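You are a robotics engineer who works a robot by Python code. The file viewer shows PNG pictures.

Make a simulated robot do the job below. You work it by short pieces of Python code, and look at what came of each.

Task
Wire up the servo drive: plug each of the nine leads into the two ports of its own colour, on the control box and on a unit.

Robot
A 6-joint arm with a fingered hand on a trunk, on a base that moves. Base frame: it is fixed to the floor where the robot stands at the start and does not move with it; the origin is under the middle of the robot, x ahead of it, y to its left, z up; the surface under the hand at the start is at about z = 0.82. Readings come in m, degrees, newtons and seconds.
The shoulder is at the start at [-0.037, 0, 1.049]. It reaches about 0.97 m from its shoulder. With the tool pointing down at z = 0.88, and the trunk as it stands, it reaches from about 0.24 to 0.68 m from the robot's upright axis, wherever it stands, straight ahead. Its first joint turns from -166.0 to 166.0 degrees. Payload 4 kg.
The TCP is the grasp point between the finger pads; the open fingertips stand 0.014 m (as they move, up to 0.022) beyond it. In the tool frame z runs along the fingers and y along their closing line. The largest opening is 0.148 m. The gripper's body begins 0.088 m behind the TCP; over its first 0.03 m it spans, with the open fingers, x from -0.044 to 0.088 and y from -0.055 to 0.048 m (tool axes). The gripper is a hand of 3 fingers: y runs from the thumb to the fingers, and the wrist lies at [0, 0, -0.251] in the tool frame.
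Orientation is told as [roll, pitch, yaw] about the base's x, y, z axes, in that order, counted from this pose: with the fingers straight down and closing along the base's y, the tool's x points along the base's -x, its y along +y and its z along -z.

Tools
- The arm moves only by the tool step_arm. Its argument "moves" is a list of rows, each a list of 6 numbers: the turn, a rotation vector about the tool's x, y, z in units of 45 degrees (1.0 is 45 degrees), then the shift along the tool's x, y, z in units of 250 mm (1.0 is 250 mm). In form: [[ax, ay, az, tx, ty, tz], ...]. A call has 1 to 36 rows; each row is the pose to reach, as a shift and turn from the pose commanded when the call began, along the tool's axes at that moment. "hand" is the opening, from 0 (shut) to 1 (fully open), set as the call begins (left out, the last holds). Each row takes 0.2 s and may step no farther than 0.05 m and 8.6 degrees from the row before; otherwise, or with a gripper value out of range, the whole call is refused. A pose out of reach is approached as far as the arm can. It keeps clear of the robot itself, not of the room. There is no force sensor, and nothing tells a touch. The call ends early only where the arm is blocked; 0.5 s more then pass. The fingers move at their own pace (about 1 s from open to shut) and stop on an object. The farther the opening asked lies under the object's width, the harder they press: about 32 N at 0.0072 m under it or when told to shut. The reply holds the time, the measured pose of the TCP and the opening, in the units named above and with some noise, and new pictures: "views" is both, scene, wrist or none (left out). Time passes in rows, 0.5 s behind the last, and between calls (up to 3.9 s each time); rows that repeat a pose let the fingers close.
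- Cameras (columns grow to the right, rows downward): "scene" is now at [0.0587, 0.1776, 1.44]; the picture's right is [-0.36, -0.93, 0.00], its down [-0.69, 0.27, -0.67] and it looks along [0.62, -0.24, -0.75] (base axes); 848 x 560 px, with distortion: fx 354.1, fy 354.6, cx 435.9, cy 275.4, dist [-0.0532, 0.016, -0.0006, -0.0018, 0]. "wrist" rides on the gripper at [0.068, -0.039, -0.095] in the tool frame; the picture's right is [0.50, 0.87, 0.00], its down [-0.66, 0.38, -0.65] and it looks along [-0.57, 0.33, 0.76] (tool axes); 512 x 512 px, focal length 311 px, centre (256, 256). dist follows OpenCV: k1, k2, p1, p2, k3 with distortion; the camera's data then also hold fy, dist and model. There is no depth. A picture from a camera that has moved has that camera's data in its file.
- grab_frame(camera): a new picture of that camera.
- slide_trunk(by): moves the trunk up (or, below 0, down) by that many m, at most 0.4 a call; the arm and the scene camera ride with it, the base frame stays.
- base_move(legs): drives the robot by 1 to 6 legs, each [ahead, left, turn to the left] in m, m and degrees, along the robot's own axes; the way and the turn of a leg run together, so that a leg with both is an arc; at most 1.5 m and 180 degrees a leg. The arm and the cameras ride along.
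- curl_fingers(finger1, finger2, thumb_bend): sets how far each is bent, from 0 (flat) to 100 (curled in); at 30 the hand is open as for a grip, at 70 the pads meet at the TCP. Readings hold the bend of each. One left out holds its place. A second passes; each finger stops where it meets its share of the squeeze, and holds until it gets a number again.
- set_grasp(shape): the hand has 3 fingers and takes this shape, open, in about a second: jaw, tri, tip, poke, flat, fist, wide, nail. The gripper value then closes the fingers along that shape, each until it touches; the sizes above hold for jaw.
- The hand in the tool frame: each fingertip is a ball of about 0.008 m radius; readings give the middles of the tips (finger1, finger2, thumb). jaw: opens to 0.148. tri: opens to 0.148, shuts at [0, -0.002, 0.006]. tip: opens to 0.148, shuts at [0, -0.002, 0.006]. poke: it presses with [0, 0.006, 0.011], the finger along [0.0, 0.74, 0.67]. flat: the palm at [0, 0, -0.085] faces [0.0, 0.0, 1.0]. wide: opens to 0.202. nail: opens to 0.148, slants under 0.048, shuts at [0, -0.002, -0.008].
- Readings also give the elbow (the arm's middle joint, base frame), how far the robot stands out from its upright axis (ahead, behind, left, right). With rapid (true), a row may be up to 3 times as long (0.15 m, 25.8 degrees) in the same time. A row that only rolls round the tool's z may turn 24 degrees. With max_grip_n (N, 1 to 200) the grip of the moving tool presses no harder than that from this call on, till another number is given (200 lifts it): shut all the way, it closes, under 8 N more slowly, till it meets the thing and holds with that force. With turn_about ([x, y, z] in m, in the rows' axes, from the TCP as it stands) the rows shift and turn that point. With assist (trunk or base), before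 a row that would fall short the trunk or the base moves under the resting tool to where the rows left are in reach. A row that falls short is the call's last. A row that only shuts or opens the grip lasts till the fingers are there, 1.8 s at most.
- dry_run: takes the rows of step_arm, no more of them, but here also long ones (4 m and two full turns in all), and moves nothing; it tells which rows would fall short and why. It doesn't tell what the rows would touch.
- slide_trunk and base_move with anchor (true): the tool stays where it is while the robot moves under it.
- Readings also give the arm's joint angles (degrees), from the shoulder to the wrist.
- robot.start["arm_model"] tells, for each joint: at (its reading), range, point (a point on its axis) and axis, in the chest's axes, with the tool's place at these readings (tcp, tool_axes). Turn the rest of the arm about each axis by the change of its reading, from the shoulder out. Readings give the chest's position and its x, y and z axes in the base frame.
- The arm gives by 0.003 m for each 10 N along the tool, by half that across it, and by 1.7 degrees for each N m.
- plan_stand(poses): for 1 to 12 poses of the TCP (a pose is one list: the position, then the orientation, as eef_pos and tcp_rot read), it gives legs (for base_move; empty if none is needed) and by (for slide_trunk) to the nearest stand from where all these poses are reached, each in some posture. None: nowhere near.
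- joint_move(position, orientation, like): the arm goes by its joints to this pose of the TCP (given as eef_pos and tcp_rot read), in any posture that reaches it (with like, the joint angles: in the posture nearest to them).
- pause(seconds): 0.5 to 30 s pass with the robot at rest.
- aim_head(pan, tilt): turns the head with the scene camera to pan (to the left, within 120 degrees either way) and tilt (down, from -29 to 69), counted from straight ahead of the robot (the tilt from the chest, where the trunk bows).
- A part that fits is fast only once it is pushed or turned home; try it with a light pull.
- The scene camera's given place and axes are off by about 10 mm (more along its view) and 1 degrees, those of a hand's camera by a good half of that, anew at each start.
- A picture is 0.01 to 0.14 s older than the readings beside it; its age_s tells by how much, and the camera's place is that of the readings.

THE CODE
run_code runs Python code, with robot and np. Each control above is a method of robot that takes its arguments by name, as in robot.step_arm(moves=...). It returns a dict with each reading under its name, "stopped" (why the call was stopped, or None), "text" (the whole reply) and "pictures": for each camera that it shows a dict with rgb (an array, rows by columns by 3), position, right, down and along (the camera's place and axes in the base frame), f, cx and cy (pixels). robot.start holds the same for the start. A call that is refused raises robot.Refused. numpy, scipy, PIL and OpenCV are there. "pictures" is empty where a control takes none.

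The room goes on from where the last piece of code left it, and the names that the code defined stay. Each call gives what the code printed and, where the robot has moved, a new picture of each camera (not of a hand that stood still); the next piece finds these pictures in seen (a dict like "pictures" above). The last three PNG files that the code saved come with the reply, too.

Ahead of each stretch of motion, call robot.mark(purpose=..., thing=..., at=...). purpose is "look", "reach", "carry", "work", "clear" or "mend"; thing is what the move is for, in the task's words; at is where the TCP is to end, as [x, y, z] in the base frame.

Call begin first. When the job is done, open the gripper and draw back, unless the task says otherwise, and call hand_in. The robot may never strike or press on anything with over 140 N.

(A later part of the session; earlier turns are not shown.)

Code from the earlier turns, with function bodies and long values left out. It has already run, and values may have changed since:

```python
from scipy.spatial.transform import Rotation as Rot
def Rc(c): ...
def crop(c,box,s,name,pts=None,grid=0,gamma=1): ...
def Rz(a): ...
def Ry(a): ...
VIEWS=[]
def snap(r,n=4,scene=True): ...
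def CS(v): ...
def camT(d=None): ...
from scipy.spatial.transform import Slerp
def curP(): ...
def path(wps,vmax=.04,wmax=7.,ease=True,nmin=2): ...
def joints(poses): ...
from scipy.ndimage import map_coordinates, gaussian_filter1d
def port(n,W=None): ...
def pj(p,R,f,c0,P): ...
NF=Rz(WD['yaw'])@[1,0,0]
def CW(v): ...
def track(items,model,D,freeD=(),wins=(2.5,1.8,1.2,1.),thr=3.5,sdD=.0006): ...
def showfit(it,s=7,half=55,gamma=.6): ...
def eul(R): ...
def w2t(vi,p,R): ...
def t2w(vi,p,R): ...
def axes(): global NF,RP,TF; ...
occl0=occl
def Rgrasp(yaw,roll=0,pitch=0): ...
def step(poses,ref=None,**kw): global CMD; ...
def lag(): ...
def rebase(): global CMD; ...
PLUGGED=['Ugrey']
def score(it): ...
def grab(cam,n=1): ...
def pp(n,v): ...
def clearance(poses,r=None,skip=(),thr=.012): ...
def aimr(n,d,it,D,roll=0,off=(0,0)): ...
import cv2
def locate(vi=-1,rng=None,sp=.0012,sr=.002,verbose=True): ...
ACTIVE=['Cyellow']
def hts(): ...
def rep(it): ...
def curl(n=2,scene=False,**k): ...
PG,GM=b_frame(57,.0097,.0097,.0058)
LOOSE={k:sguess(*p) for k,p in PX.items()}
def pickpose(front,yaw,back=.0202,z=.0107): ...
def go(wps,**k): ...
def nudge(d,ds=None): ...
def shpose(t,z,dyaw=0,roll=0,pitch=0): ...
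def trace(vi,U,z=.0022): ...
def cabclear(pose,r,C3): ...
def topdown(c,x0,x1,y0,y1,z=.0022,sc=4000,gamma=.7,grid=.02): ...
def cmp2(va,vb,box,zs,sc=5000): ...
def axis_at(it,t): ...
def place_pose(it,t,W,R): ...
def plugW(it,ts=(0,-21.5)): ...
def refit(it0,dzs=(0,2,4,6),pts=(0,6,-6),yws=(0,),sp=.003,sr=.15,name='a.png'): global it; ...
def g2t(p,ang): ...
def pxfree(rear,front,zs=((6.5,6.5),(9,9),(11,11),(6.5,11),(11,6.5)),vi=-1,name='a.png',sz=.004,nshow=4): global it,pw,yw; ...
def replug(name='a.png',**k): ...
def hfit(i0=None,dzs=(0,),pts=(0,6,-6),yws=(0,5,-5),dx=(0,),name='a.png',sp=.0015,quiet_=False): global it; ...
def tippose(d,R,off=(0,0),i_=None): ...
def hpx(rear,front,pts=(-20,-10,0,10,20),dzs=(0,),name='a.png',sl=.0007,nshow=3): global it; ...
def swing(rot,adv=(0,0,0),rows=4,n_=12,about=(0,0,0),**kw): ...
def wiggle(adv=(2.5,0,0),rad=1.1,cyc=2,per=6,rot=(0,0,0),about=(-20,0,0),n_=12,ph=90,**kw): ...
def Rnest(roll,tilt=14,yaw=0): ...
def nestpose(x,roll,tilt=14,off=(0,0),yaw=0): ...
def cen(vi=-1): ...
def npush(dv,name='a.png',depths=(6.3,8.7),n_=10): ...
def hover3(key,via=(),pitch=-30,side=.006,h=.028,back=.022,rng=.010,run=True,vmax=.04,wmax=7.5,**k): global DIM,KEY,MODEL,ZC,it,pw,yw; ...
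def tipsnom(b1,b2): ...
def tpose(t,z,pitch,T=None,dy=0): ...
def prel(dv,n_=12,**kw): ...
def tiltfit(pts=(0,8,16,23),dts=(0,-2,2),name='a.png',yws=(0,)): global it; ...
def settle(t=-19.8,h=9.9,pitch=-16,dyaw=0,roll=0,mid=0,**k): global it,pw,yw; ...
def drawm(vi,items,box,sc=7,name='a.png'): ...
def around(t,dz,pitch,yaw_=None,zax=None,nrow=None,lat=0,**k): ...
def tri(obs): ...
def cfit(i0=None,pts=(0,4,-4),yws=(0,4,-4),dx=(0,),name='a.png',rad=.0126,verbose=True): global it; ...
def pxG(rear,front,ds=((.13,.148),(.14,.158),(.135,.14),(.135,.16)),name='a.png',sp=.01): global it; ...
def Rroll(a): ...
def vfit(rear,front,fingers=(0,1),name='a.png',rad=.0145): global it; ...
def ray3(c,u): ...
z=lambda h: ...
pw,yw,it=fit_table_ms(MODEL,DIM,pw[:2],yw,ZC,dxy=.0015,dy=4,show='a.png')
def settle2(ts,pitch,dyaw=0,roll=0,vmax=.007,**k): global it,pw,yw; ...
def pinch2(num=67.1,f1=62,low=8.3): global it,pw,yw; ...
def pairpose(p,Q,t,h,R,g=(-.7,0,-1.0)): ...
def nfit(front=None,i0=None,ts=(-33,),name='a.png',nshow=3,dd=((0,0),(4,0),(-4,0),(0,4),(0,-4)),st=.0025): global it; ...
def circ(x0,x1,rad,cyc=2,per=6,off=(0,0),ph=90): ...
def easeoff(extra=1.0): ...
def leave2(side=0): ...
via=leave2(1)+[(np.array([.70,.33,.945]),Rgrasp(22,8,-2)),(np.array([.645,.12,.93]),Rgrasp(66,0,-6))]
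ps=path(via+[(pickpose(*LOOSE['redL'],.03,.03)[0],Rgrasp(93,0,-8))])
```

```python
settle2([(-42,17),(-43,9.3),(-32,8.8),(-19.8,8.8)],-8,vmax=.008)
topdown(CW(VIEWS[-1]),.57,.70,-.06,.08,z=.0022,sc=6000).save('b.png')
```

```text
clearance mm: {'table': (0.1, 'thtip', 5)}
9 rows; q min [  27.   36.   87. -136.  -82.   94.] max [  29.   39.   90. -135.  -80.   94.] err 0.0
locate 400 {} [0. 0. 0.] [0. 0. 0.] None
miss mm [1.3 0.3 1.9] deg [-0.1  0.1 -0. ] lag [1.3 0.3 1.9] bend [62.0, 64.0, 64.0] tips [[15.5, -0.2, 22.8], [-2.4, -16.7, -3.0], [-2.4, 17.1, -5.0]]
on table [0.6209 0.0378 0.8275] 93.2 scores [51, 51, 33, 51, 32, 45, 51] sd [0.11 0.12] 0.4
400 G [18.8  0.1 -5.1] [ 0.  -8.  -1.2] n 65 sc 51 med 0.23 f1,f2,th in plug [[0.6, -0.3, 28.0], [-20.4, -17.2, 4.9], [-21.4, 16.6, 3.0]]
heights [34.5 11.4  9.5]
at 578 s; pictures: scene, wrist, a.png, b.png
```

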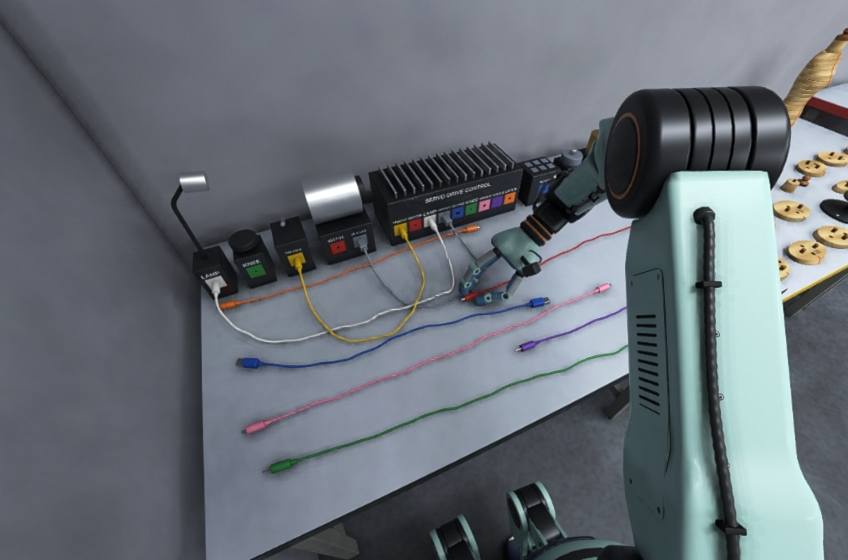

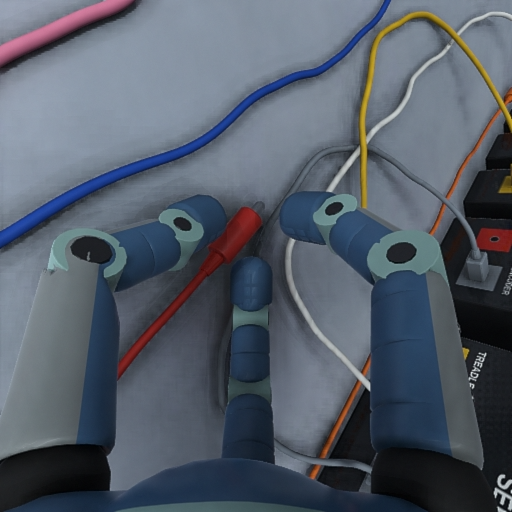

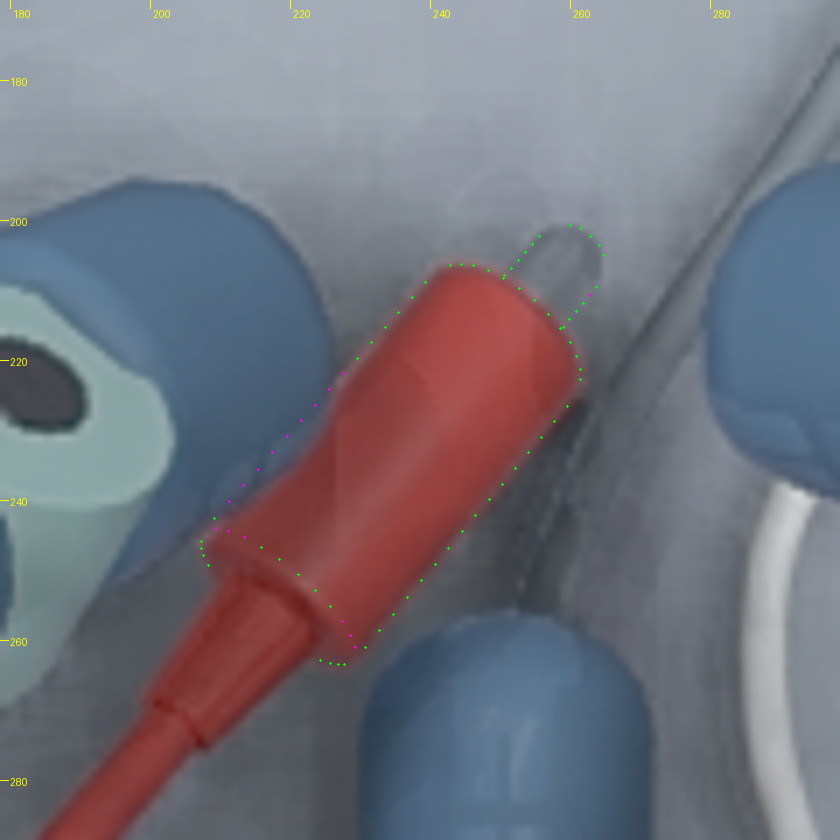

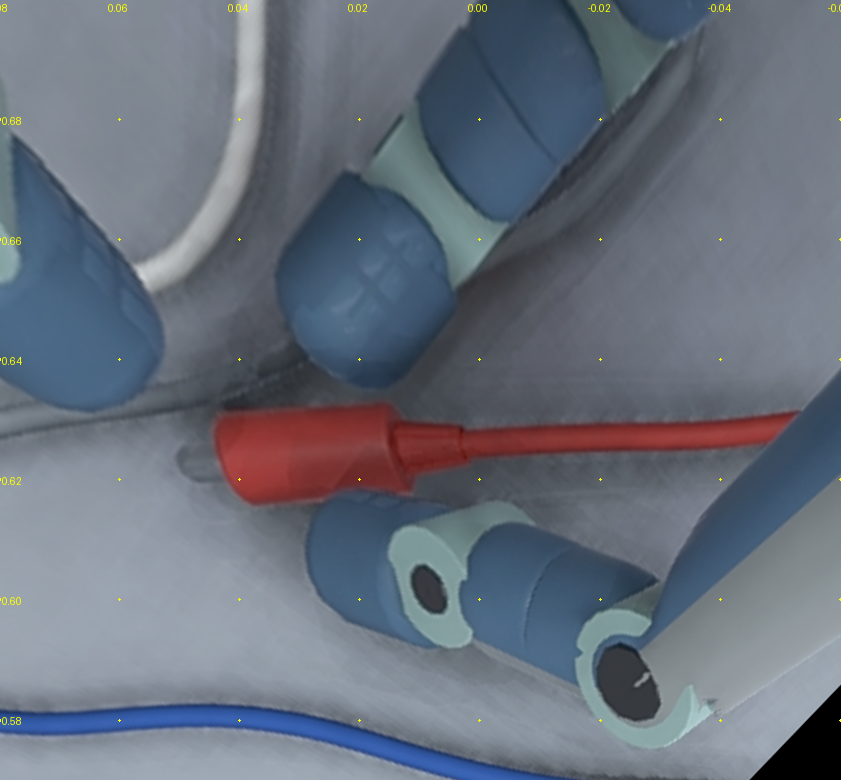

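```python
n='Ured';ACTIVE[:]=[n];pinch2(67.0)
topdown(CW(VIEWS[-1]),.57,.70,-.06,.08,z=.0022,sc=6000).save('b.png');print(lag())
```

```text
(still moving for 2 frames)
locate 401 {} [0. 0. 0.] [0. 0. 0.] None
bend [62.0, 70.0, 63.0] tips [[15.5, -0.2, 22.8], [-2.7, -7.9, -0.3], [-2.4, 17.1, -5.0]] lag [ 1.7  1.  -0.9]
[31.6 11.4  6.6]
on table [0.622  0.0365 0.8275] 93.5 scores [35, 35, 23, 24, 35, 36, 36] sd [0.12 0.12] 0.5
401 G [16.3 -0.5 -2.4] [ 0.2 -8.1 -0.9] n 46 sc 36 med 0.24 f1,f2,th in plug [[2.8, 0.3, 25.1], [-18.4, -7.7, 4.8], [-19.1, 17.3, 0.1]]
moved [0.  0.  0.2] asked [ 0.   0.  -0.7] h [31.8 10.3  8.5]
on table [0.6226 0.0364 0.8275] 88.9 scores [42, 42, 42, 42, 42, 42, 42] sd [0.12 0.11] 0.4
402 G [16.2 -1.  -2.7] [ 0.8 -8.  -5.5] n 50 sc 42 med 0.19 f1,f2,th in plug [[2.8, 1.1, 25.3], [-15.8, -11.6, 3.8], [-17.5, 12.3, 2.0]]
[62.0, 68.0, 68.0]
[ 1.7  1.  -0. ]
at 581 s; pictures: scene, wrist, a.png, b.png
```

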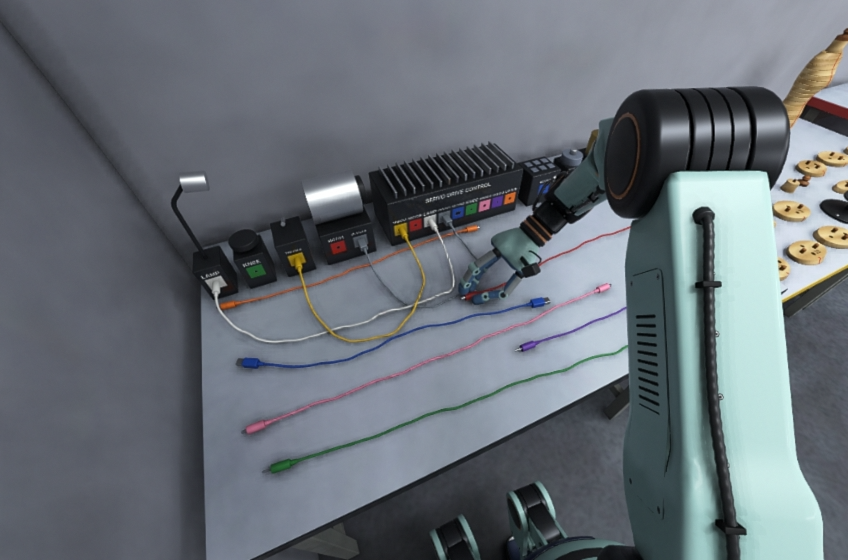

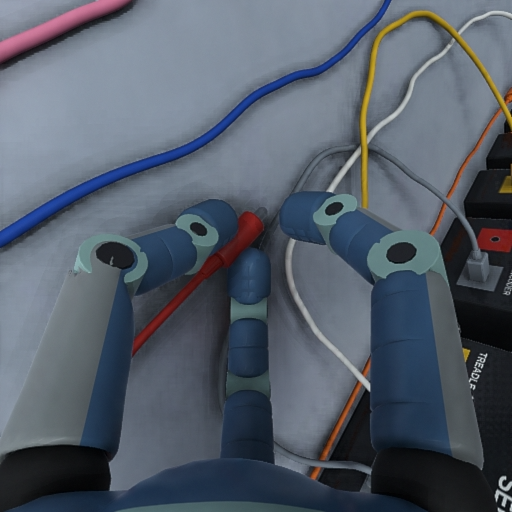

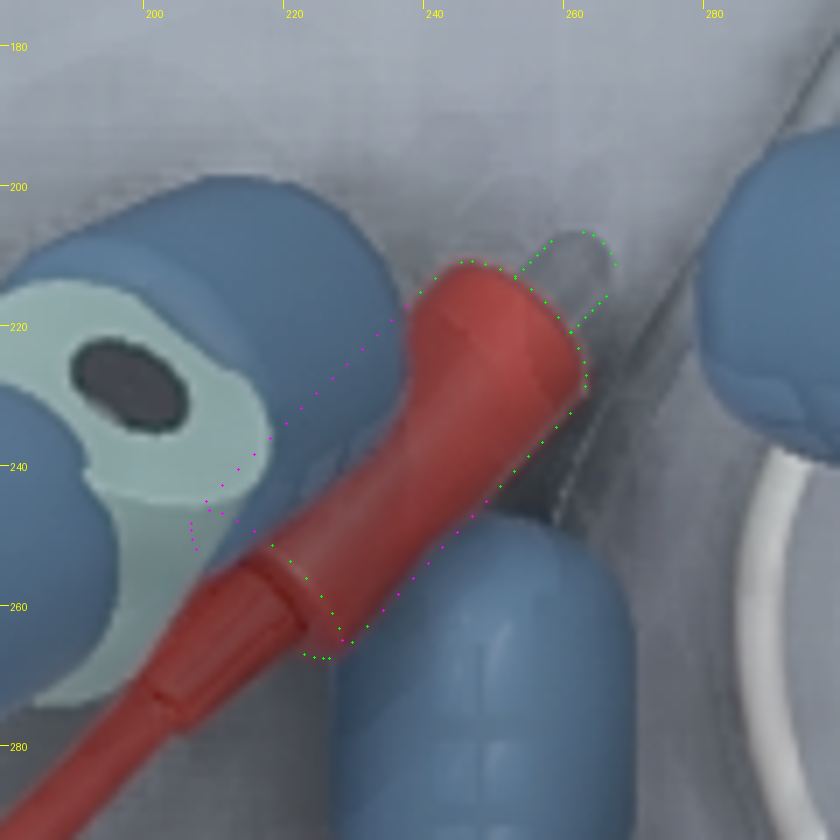

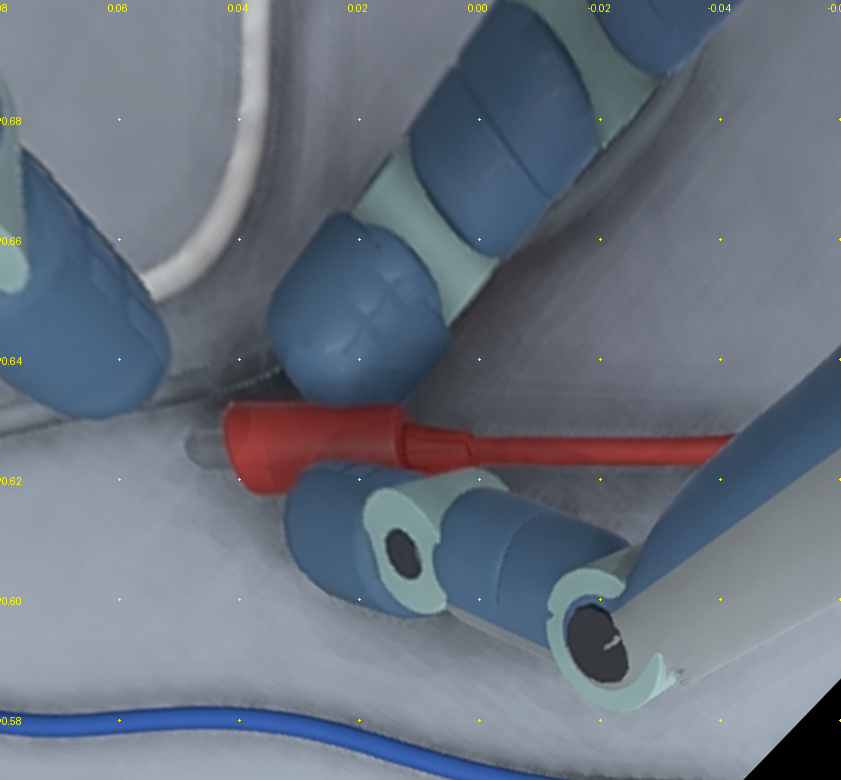

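```python
itT=it;rebase();P,R=curP();R1=Rgrasp(53,0,-9)
X=np.array([.6555,-.004,.821+.016])
g=place_pose(it,-18,X,R1)
robot.mark(purpose='carry',thing='red lead plug',at=[float(x) for x in g[0]])
go([(P+[0,0,.008],R),((P+g[0])/2+[-.002,-.002,.010],Rgrasp(72,0,-8)),(g[0]+[0,0,.002],R1),g],vmax=.010,wmax=6.,n=10,scene=False,usecmd=False)
hfit();plugW(it,(0,-18,-35));topdown(CW(VIEWS[-1]),.60,.72,-.07,.06,z=.0022,sc=6500).save('b.png')
```

```text
clearance mm: {'table': (2.5, 'thtip', 0)}
11 rows; q min [  27.   27.   90. -134.  -80.   94.] max [  30.   38.  110. -107.  -57.  102.] err 0.0
locate 403 {} [0. 0. 0.] [0. 0. 0.] None
miss mm [-1.  -0.6 -1.1] deg [-0.2  0.4 -0. ] lag [-1.  -0.6 -1.1] bend [62.0, 69.0, 68.0] tips [[15.5, -0.2, 22.8], [-2.4, -9.3, -1.0], [0.3, 13.9, -3.3]]
[39, 23, 25, 32, 21, 35, 38, 39, 20]
403 G [16.6 -1.3 -3.8] [ 1.1 -9.8 -7.1] n 49 sc 40 med 0.18 f1,f2,th in plug [[3.3, 1.4, 26.4], [-17.2, -10.2, 6.0], [-17.8, 13.1, 3.3]]
tip vs Ured (in, left, up) mm [-149.32 -219.47  -31.7 ] angles [ 0.2 -0.5 43.3]
axis [[667.1, 8.7, 13.3], [654.6, -4.3, 13.2], [642.7, -16.5, 13.0]] [ 0.2 -0.5 46. ] tips h [39.7 19.2 16.5]
at 583 s; pictures: scene, wrist, a.png, b.png
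```

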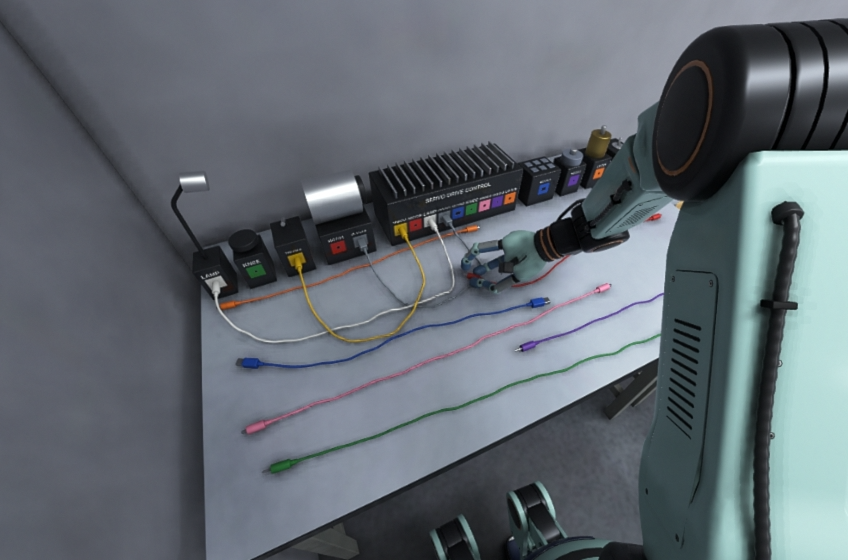

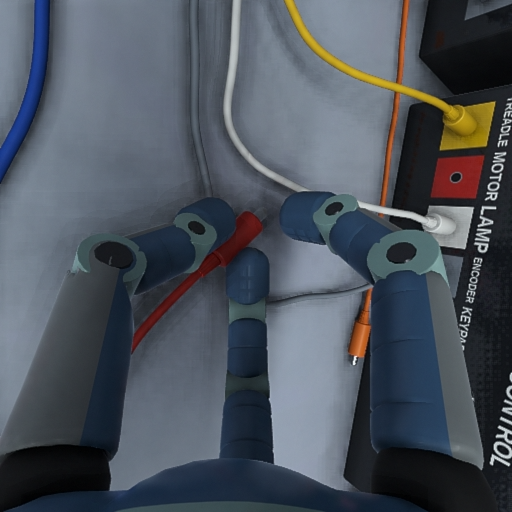

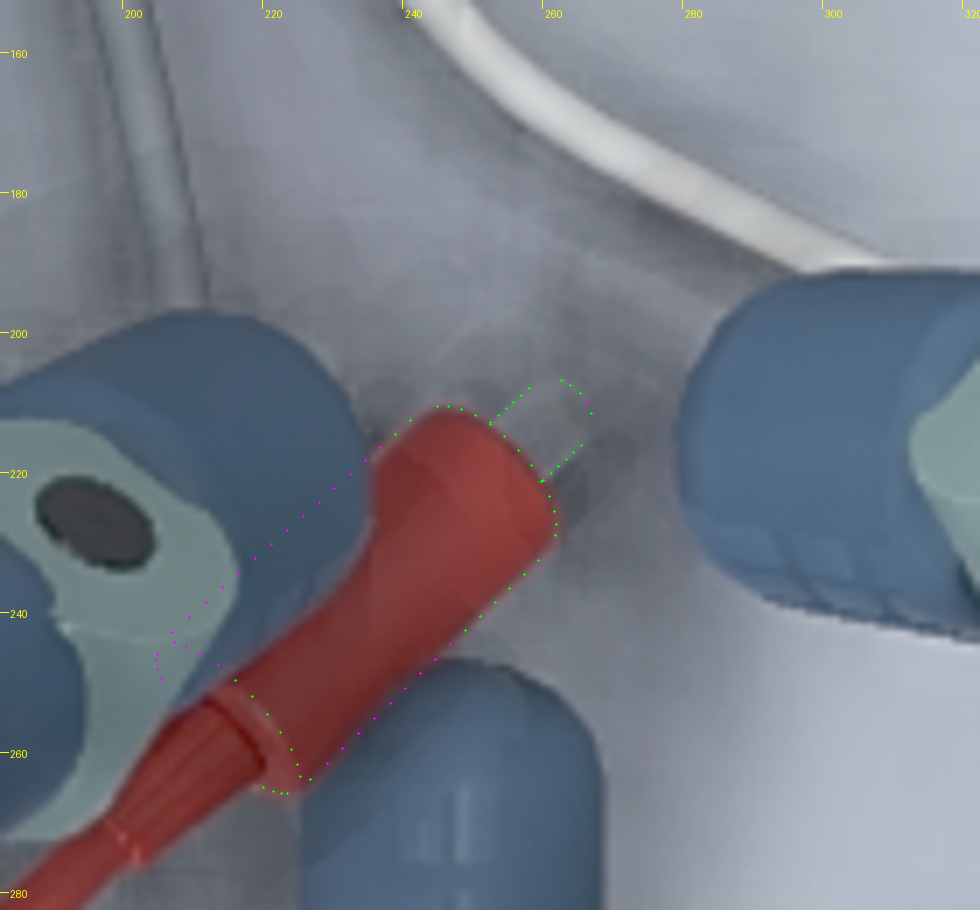

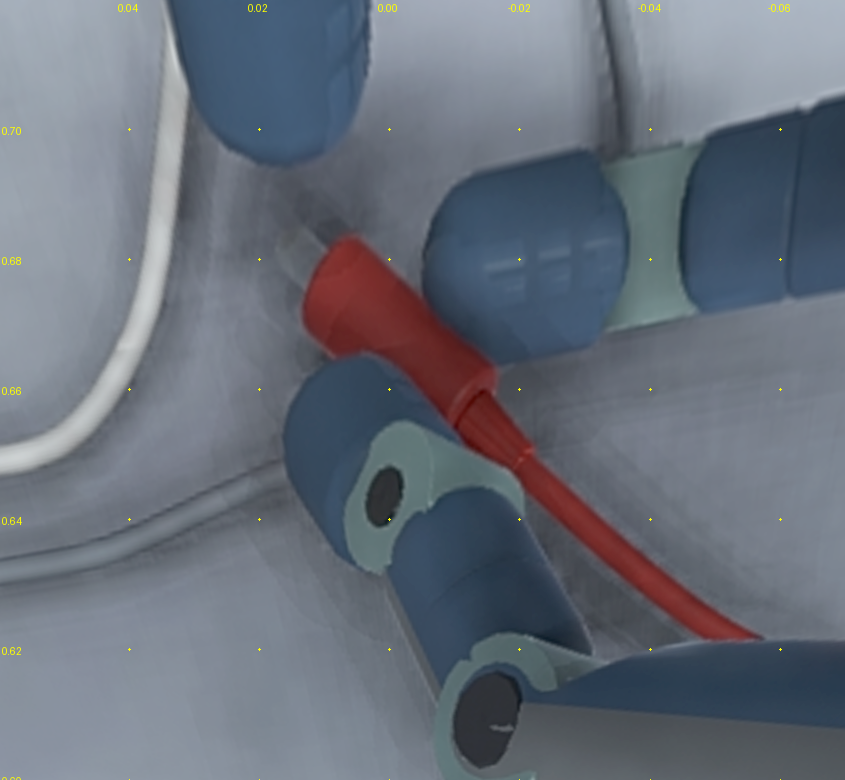

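```python
rebase();P,R=curP();u=Rz(46)[:,0]
r=step([(P+u*.0025,R),(P+u*.0038+[0,0,-.001],R)]);snap(r,2,False)
curl(finger1=63,finger2=65,thumb_bend=65,n=10);print(hts())
crop(CW(VIEWS[-1]),(160,150,330,320),6,None,gamma=.6,grid=20).save('b.png')
def colpx(col,box=(150,150,330,320),vi=-1):
    """rough mask of a lead's colour"""
    h=cv2.cvtColor(VIEWS[vi]['w']['rgb'],cv2.COLOR_RGB2HSV).astype(int);H,S,V=h[...,0]*2,h[...,1],h[...,2]
    lo,hi,s={'red':(345,375,110),'orange':(12,38,120),'pink':(310,352,50),'green':(100,160,70),'purple':(255,290,80),'blue':(215,235,160)}[col]
    return (((H-lo)%360)<=(hi-lo))&(S>s)&(V>20)
def multifit(i0,rng=(4,3),zs=(0,),dys=(0,8,-8,16,-16),dps=(0,8,-8),name='a.png',sz=.003,top=6,world=True,nshow=3):
    """search round the last pose (world-fixed if world) for a plug that may have shifted and turned"""
    global it,pw,yw
    vi=len(VIEWS)-1;img=cv2.GaussianBlur(255*(VIEWS[vi]['w']['rgb']/255.)**.7,(0,0),1.);ct=camT();o=ct['position'];RC=Rc(ct);C=[]
    p0,R0=w2t(vi,*t2w(i0['vi'],i0['p'],i0['R'])) if world else (i0['p'],i0['R'])
    sm=lambda X:np.stack([map_coordinates(img[...,j],[X[...,1],X[...,0]],order=1,mode='nearest') for j in range(3)],-1)
    dd=np.array([(a,b,z) for a in np.arange(-rng[0],rng[0]+.1,1.) for b in np.arange(-rng[1],rng[1]+.1,.75) for z in zs])/1000@R0.T;c=p0-R0[:,0]*.018
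    for dy in dys:
      for dp in dps:
        R=R0@Rz(dy)@Ry(dp);p=c+R[:,0]*.018;P,T=MODEL(DIM,R.T@(o-p));P=p+P@R.T;T=T@R.T
        u=pj(o,RC,ct['f'],256.,P);t=pj(o,RC,ct['f'],256.,P+T*1e-4)-u;t/=np.linalg.norm(t,axis=1)[:,None];nn=np.c_[t[:,1],-t[:,0]]
        A=(P[None]+dd[:,None]).reshape(-1,3);U=pj(o,RC,ct['f'],256.,A);ok=~occl0(A,VIEWS[vi]['r'],.001);N=np.tile(nn,(len(dd),1));Tt=np.tile(t,(len(dd),1))
        e=np.linalg.norm(sm(U+N*1.6)-sm(U-N*1.6),axis=1)-.7*np.linalg.norm(sm(U+Tt*1.6)-sm(U-Tt*1.6),axis=1)
        sc=(np.clip(e,0,30)*ok).reshape(len(dd),-1).sum(1)/30;j=np.argmax(sc);C.append((sc[j],len(C),p+dd[j],R))
    C.sort(reverse=True);B=[]
    for _,_,p,R in C[:top]:
        def pr(q,S,p=p,R=R): return np.r_[((q-S[:,0]*.018)-(p-R[:,0]*.018))@R/[.003,.003,sz],Rot.from_matrix(R.T@S).as_rotvec()/[.02 if DIM.get('round') else .1,.2,.2]]
        i=dict(vi=vi,p=p,R=R,prior=pr);track([i],MODEL,DIM,wins=(2,1.3,1));i['sc']=score(i);B.append(i)
    B.sort(key=lambda b:-b['sc'])
    for b in B[:nshow]: print(round(b['sc']),round(float(np.median(abs(b['e']))),2),end=' ');plugW(b,(0,-18,-35))
    it=B[0];rep(it);pw,Rw=t2w(vi,it['p'],it['R']);yw=eul(Rw)[2]
    if name: showfit(it,s=7,half=60).save(name)
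multifit(dict(it,vi=len(VIEWS)-1),zs=(-1.5,),world=False)
```

```text
locate 405 {} [0. 0. 0.] [0. 0. 0.] None
bend [63.0, 64.0, 64.0] tips [[14.8, 0.9, 21.7], [-2.7, -15.1, -4.4], [-2.3, 16.1, -3.2]] lag [-0.2 -1.1  0.8]
[38.6 15.7 16.8]
50 0.19 axis [[667.3, 13.6, 10.0], [657.2, -1.3, 10.3], [647.7, -15.4, 10.6]] [ 0.1  0.9 55.8] tips h [38.6 15.7 16.8]
50 0.18 axis [[667.3, 13.6, 10.0], [657.2, -1.3, 10.3], [647.6, -15.4, 10.6]] [-0.   0.9 55.8] tips h [38.6 15.7 16.8]
42 0.14 axis [[667.5, 13.3, 9.6], [657.0, -1.2, 10.7], [647.0, -14.9, 11.7]] [ 0.8  3.6 54.1] tips h [38.6 15.7 16.8]
405 G [18.5  2.5 -6.7] [-0.4 -8.4  2.8] n 63 sc 50 med 0.19 f1,f2,th in plug [[0.5, -1.6, 28.6], [-21.4, -16.6, 5.3], [-19.4, 14.6, 6.5]]
at 585 s; pictures: scene, wrist, b.png, a.png
```

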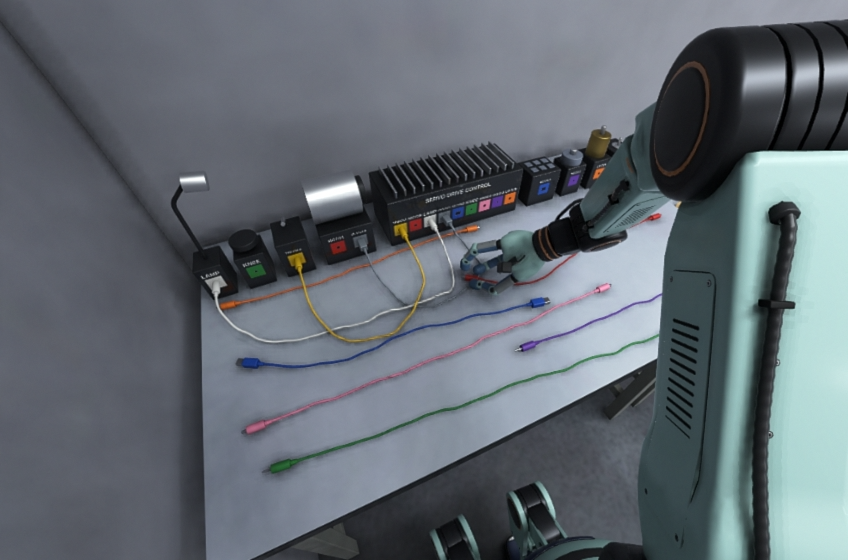

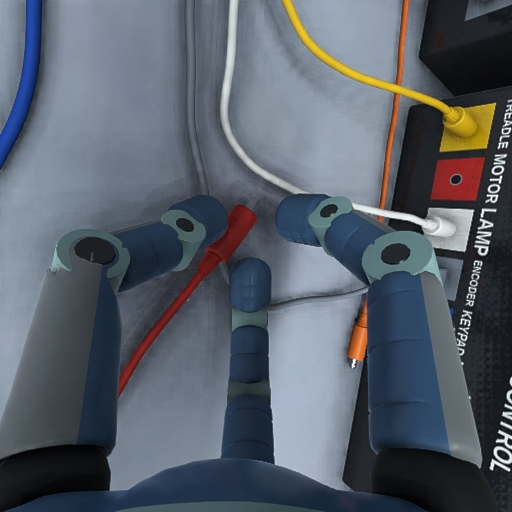

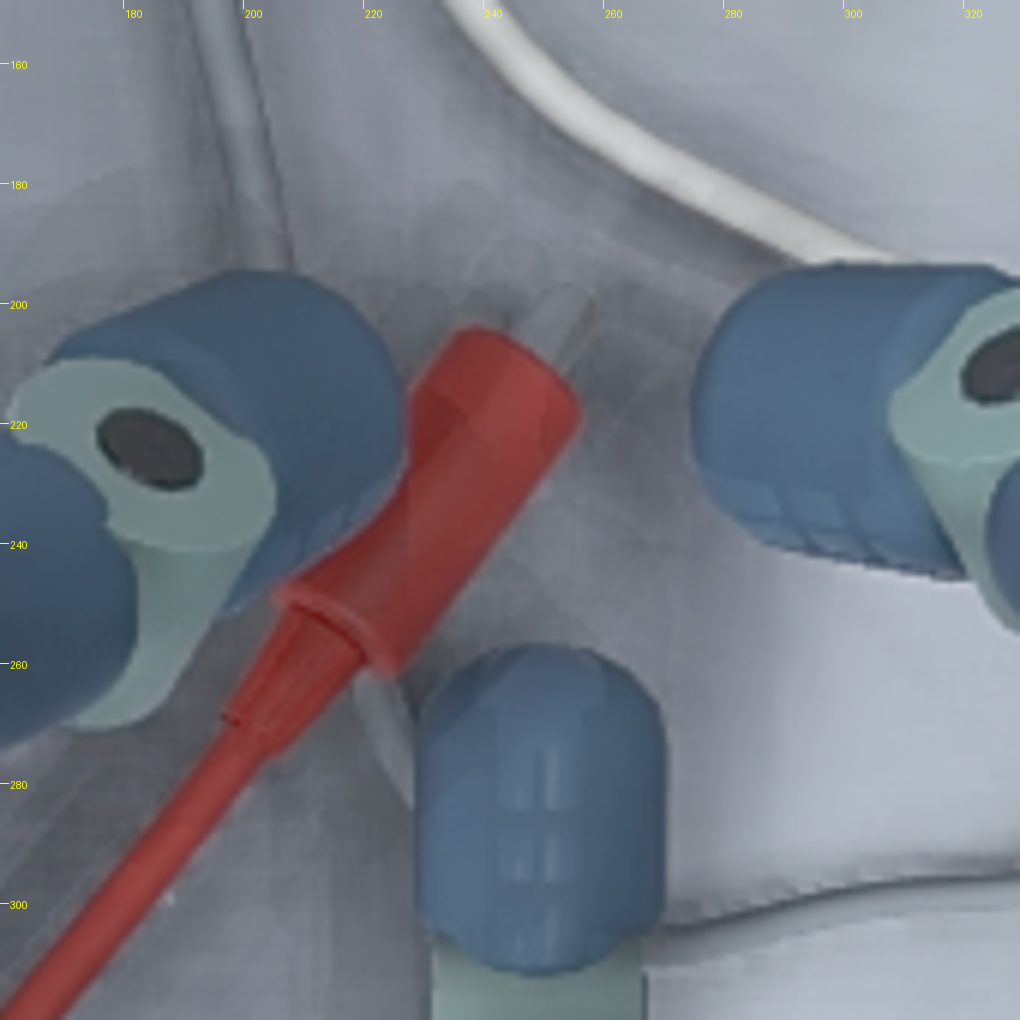

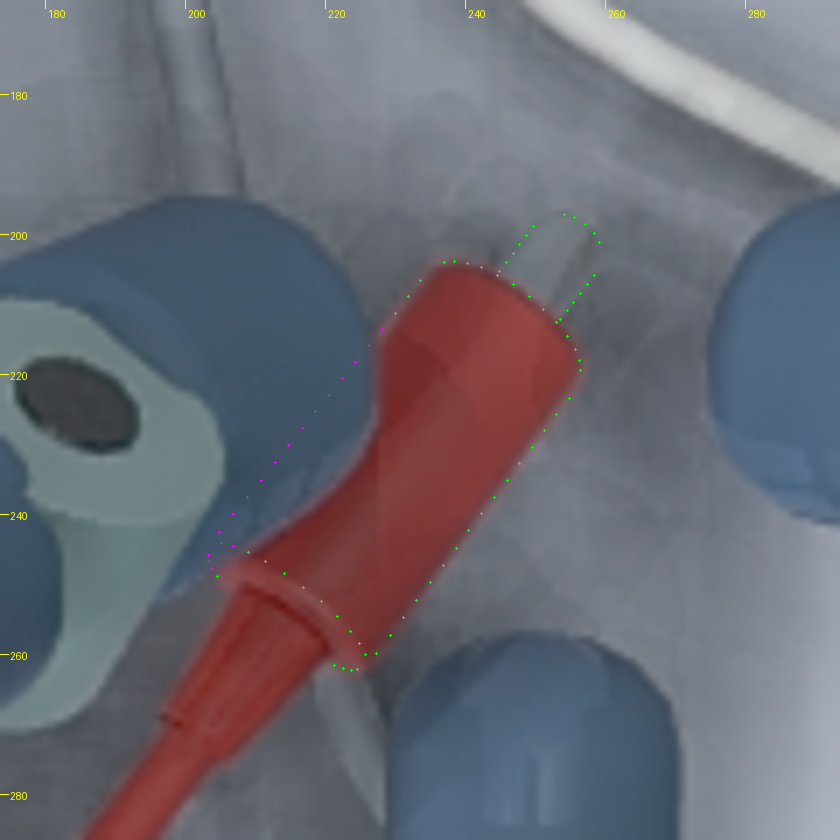

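```python
def toboot(pitch=-4,t=-38.5,name='a.png',**k):
    rebase();p,Q=t2w(it['vi'],it['p'],it['R']);y=eul(Q)[2];R1=Rgrasp(y,0,pitch);P,R=curP();Rm=Slerp([0,1],Rot.from_matrix([R,R1]))(.5).as_matrix()
    robot.mark(purpose='reach',thing=KEY[:-1]+' lead plug',at=[float(x) for x in pairpose(p,Q,t,9,R1)[0]])
    go([(pairpose(p,Q,-31,17,R1)[0],Rm),pairpose(p,Q,t,12.8,R1)],vmax=.007,n=2,scene=False,usecmd=False,**k)
    curl(finger1=65,finger2=67.8,thumb_bend=67.8,n=10);multifit(it,rng=(2,1.5),dys=(0,4,-4),dps=(0,4,-4),nshow=2,name=None)
    T=(np.array(VIEWS[-1]['r']['fingertips'])-it['p'])@it['R']*1000;m=T[1:].mean(0);h=hts()[1:].mean()
    rebase();P,R=curP();d=Rz(yw)@np.array([t-m[0],-m[1],8.4-h])/1000
    r=step([(P+d*[.8,.8,.4],R),(P+d,R)]);snap(r,10,False);locate(verbose=False)
    multifit(it,rng=(2,1.5),dys=(0,4,-4),dps=(0,4,-4),nshow=2,name=name);print(lag())
toboot(-4)
```

```text
clearance mm: {'table': (1.6, 'f2tip', 5)}
6 rows; q min [  30.   27.  109. -107.  -64.   95.] max [  34.   31.  110. -107.  -57.  101.] err 0.0
locate 406 {} [0. 0. 0.] [0. 0. 0.] None
miss mm [-0.3  0.9  0.1] deg [ 0.3 -0.   0. ] lag [-0.3  0.9  0.1] bend [63.0, 65.0, 65.0] tips [[14.8, 0.9, 21.7], [-2.1, -15.8, -2.8], [-1.3, 14.0, -3.1]]
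locate 407 {} [0. 0. 0.] [0. 0. 0.] None
bend [65.0, 67.0, 67.0] tips [[12.1, -0.2, 18.7], [-1.4, -11.7, -2.2], [-1.4, 12.2, -2.0]] lag [-0.3  0.8 -0.1]
54 0.08 axis [[667.8, 14.1, 8.4], [658.2, -1.2, 8.7], [649.2, -15.6, 9.0]] [ 0.2  1.  57.9] tips h [31.6 11.6 11.8]
52 0.12 axis [[668.0, 14.5, 8.4], [659.1, -1.2, 7.5], [650.8, -15.9, 6.7]] [ 0.2 -2.8 60.4] tips h [31.6 11.6 11.8]
407 G [38.2 -0.8 -2.7] [-0.1 -2.8  2.1] n 58 sc 54 med 0.08 f1,f2,th in plug [[-25.0, 1.5, 22.7], [-39.9, -9.4, 2.5], [-39.0, 14.5, 2.7]]
55 0.15 axis [[668.1, 14.2, 8.3], [659.3, -1.4, 8.3], [650.9, -16.2, 8.2]] [ 0.2 -0.2 60.5] tips h [28.1  8.1  8.4]
55 0.13 axis [[668.0, 14.2, 8.4], [659.2, -1.5, 8.4], [650.8, -16.3, 8.5]] [ 0.3  0.  60.5] tips h [28.1  8.1  8.4]
408 G [38.2  2.2  0.7] [-0.2 -4.   4.9] n 63 sc 55 med 0.15 f1,f2,th in plug [[-24.9, -0.2, 19.8], [-40.7, -10.5, -0.1], [-38.7, 13.3, 0.1]]
[-0.  -1.1 -0.2]
at 588 s; pictures: scene, wrist, a.png
```

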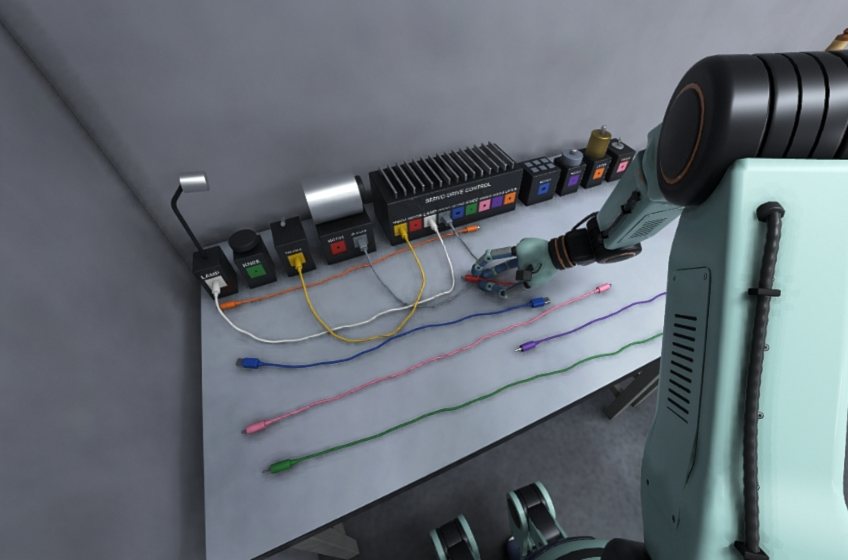

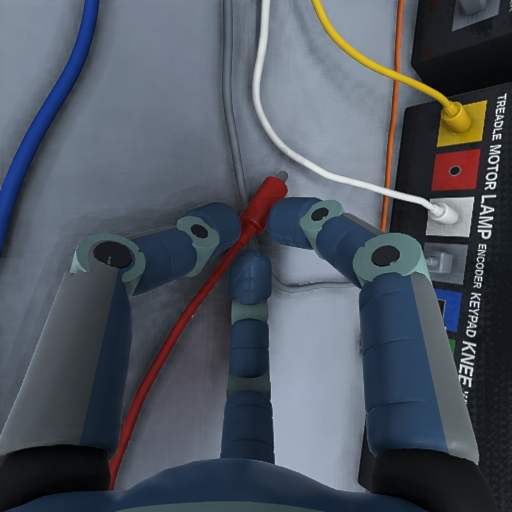

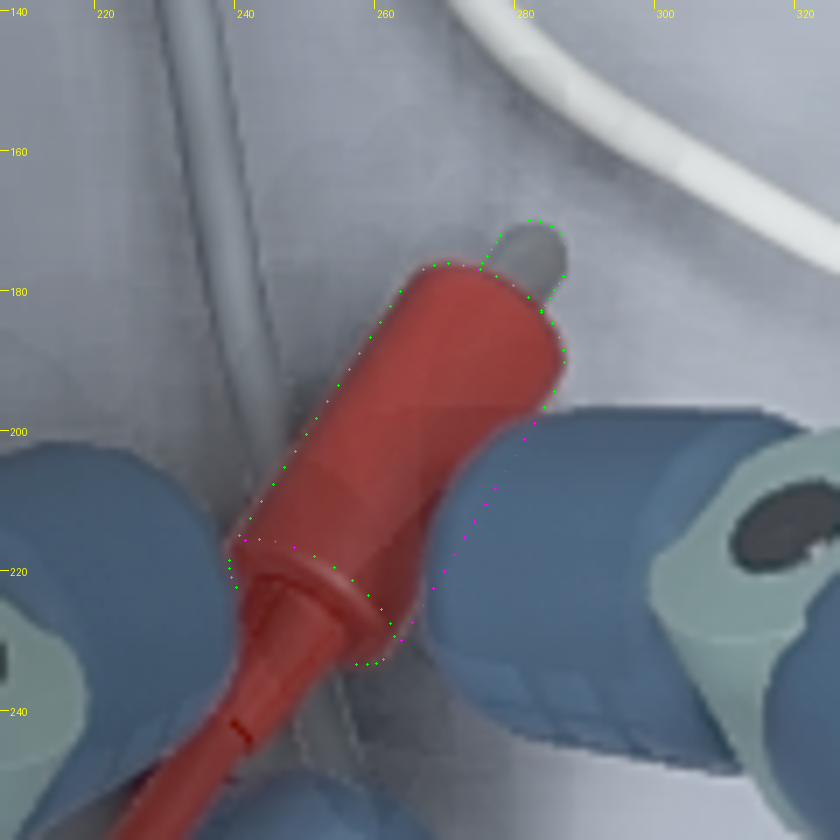

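```python
def nestlift(up=(-.006,0,.028),dp=5):
    curl(finger1=70.2,finger2=70.5,thumb_bend=70.3,n=8)
    crop(CW(VIEWS[-1]),(170,140,340,310),6,None,gamma=.6,grid=20).save('b.png')
    rebase();P,R=curP();a=eul(R@GM.T);robot.mark(purpose='carry',thing=KEY[:-1]+' lead plug',at=[float(x) for x in pp(n,(-45,0,0))])
    go([(P+[0,0,.008],R),(P+Rz(a[2])@np.array(up),Rgrasp(a[2],a[0],-a[1]+dp))],vmax=.012,n=10,scene=False,usecmd=False)
    crop(CW(VIEWS[-1]),(170,140,340,310),6,None,gamma=.6,grid=20).save('a.png')
nestlift(up=(.006,0,.028))
```

```text
locate 409 {} [0. 0. 0.] [0. 0. 0.] None
bend [71.0, 69.0, 70.0] tips [[5.1, -0.6, 9.5], [1.2, -7.1, 1.0], [0.9, 7.9, 0.5]] lag [-0.1 -0.9  0.2]
clearance mm: {'table': (5.5, 'thtip', 0)}
5 rows; q min [  34.   31.  108. -107.  -69.   95.] max [  35.   31.  108. -104.  -64.   96.] err 0.0
locate 410 {} [0. 0. 0.] [0. 0. 0.] None
miss mm [ 0.5 -0.2  1.2] deg [ 0.2  0.1 -0.1] lag [ 0.5 -0.2  1.2] bend [69.0, 69.0, 69.0] tips [[8.2, 0.1, 10.6], [0.2, -8.4, -0.0], [-0.7, 7.5, 0.9]]
at 591 s; pictures: scene, wrist, b.png, a.png
```

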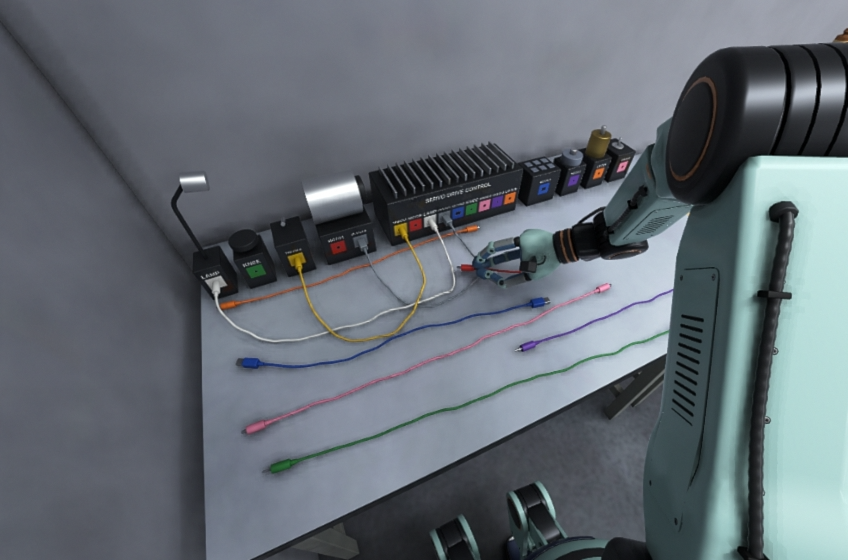

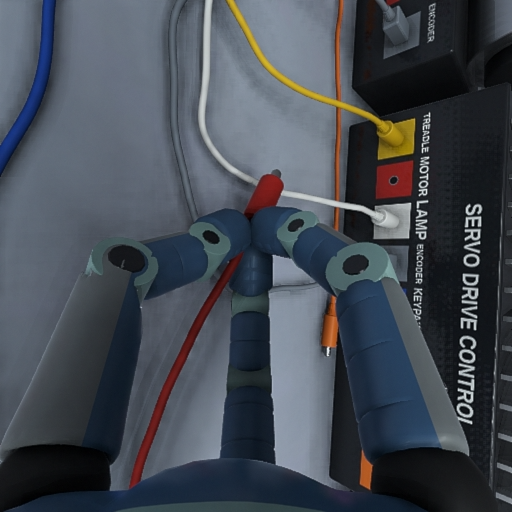

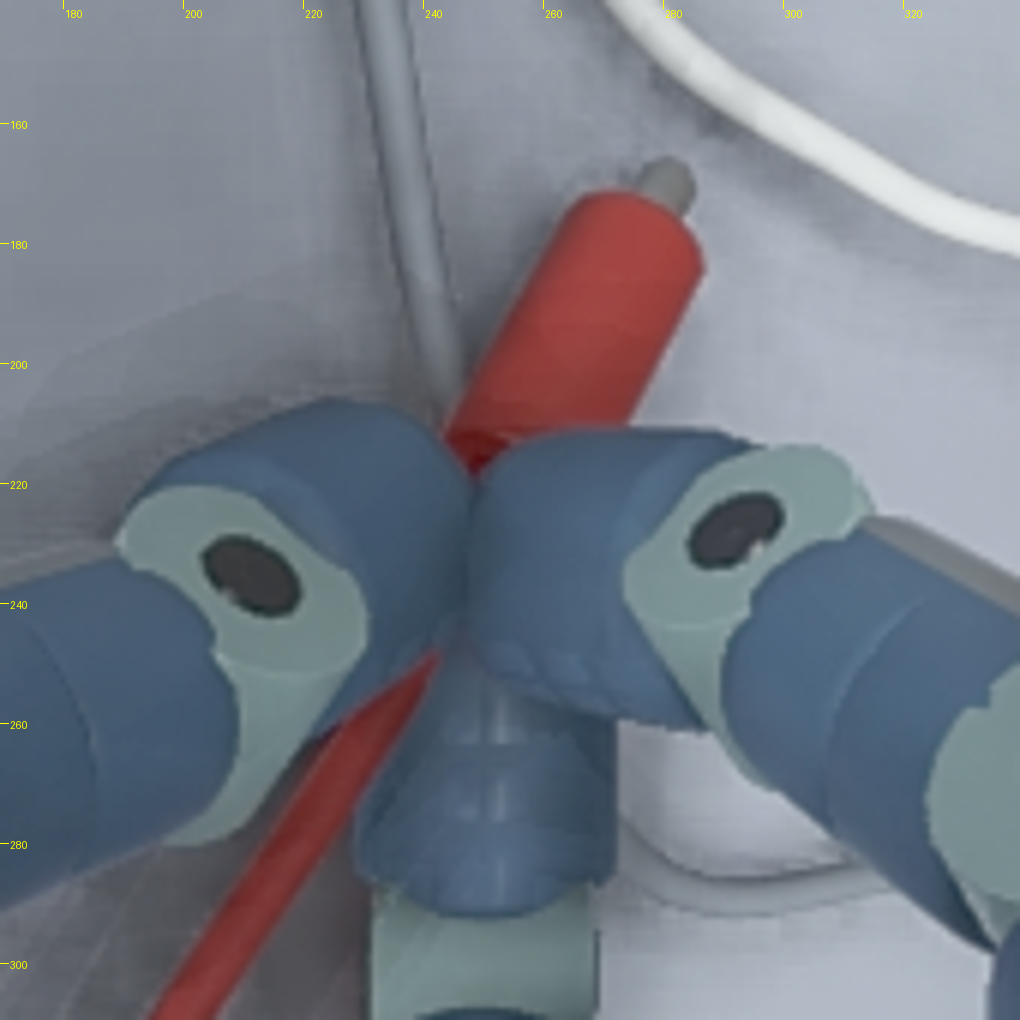

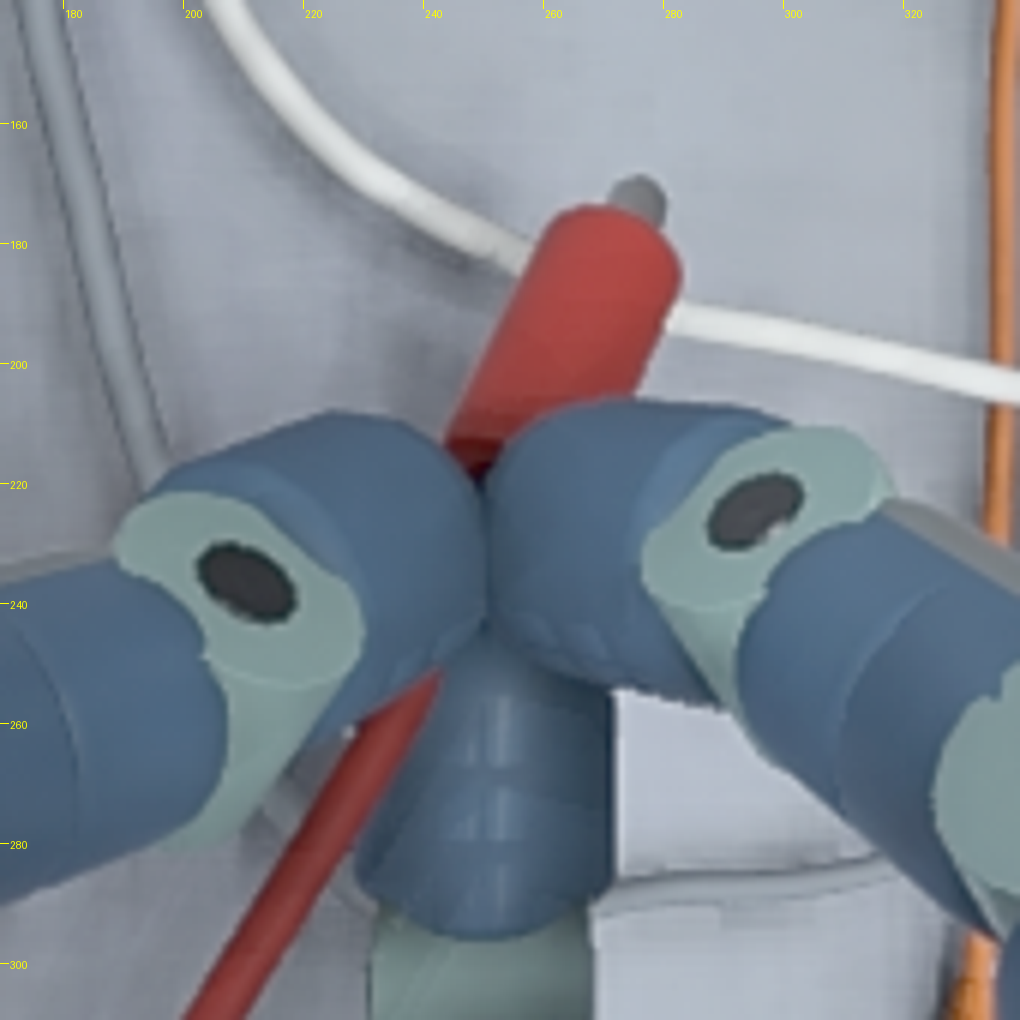

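```python
nfit((270,185),ts=(-33,-35,-37,-39))
for roll in (0,10,20):
    tgt=aimr(n,.005,it,DIM,roll=roll);print(roll,eul(RP.T@tgt[1]@GM.T));clearance([tgt,(tgt[0]+NF*.018,tgt[1])],thr=.03);print(joints([tgt])[0].round(0))
```

```text
410 G [38.9  3.1 -2.2] [0.1 8.7 4.7] n 54 sc 45 med 0.15 f1,f2,th in plug [[-32.5, -0.5, 8.0], [-39.4, -8.3, -3.8], [-39.2, 7.6, -2.9]]
410 G [38.8  3.2 -2.1] [-0.3  8.6  4.8] n 54 sc 45 med 0.15 f1,f2,th in plug [[-32.3, -0.6, 7.9], [-39.3, -8.3, -3.9], [-39.1, 7.6, -2.9]]
410 G [38.5  3.4 -1.8] [-0.5  8.4  5. ] n 54 sc 45 med 0.17 f1,f2,th in plug [[-32.0, -0.7, 7.8], [-39.1, -8.4, -4.0], [-38.7, 7.5, -2.9]]
tip vs Ured (in, left, up) mm [-145.79 -206.65   -7.72] angles [ 0.2  7.3 57.6]
0 [ 0.4 -8.7 -4.7]
clearance mm: {'unit': (20.2, 'f1tip', 1), 'Ugrey': (16.8, 'f2dip', 1)}
[[-23.  28. 119.  32. -48.  44.]]
10 [10.4 -7.7 -6.2]
clearance mm: {'unit': (20.2, 'f1tip', 1), 'table': (26.9, 'f2dip', 0), 'Ugrey': (18.5, 'f2dip', 1)}
[[-20.  28. 121.  24. -46.  58.]]
20 [20.4 -6.5 -7.4]
clearance mm: {'unit': (20.2, 'f1tip', 1), 'table': (21.7, 'f2pip', 0), 'Ugrey': (21.0, 'f2dip', 1)}
[[-18.  27. 122.  15. -46.  73.]]
at 591 s; pictures: a.png
```

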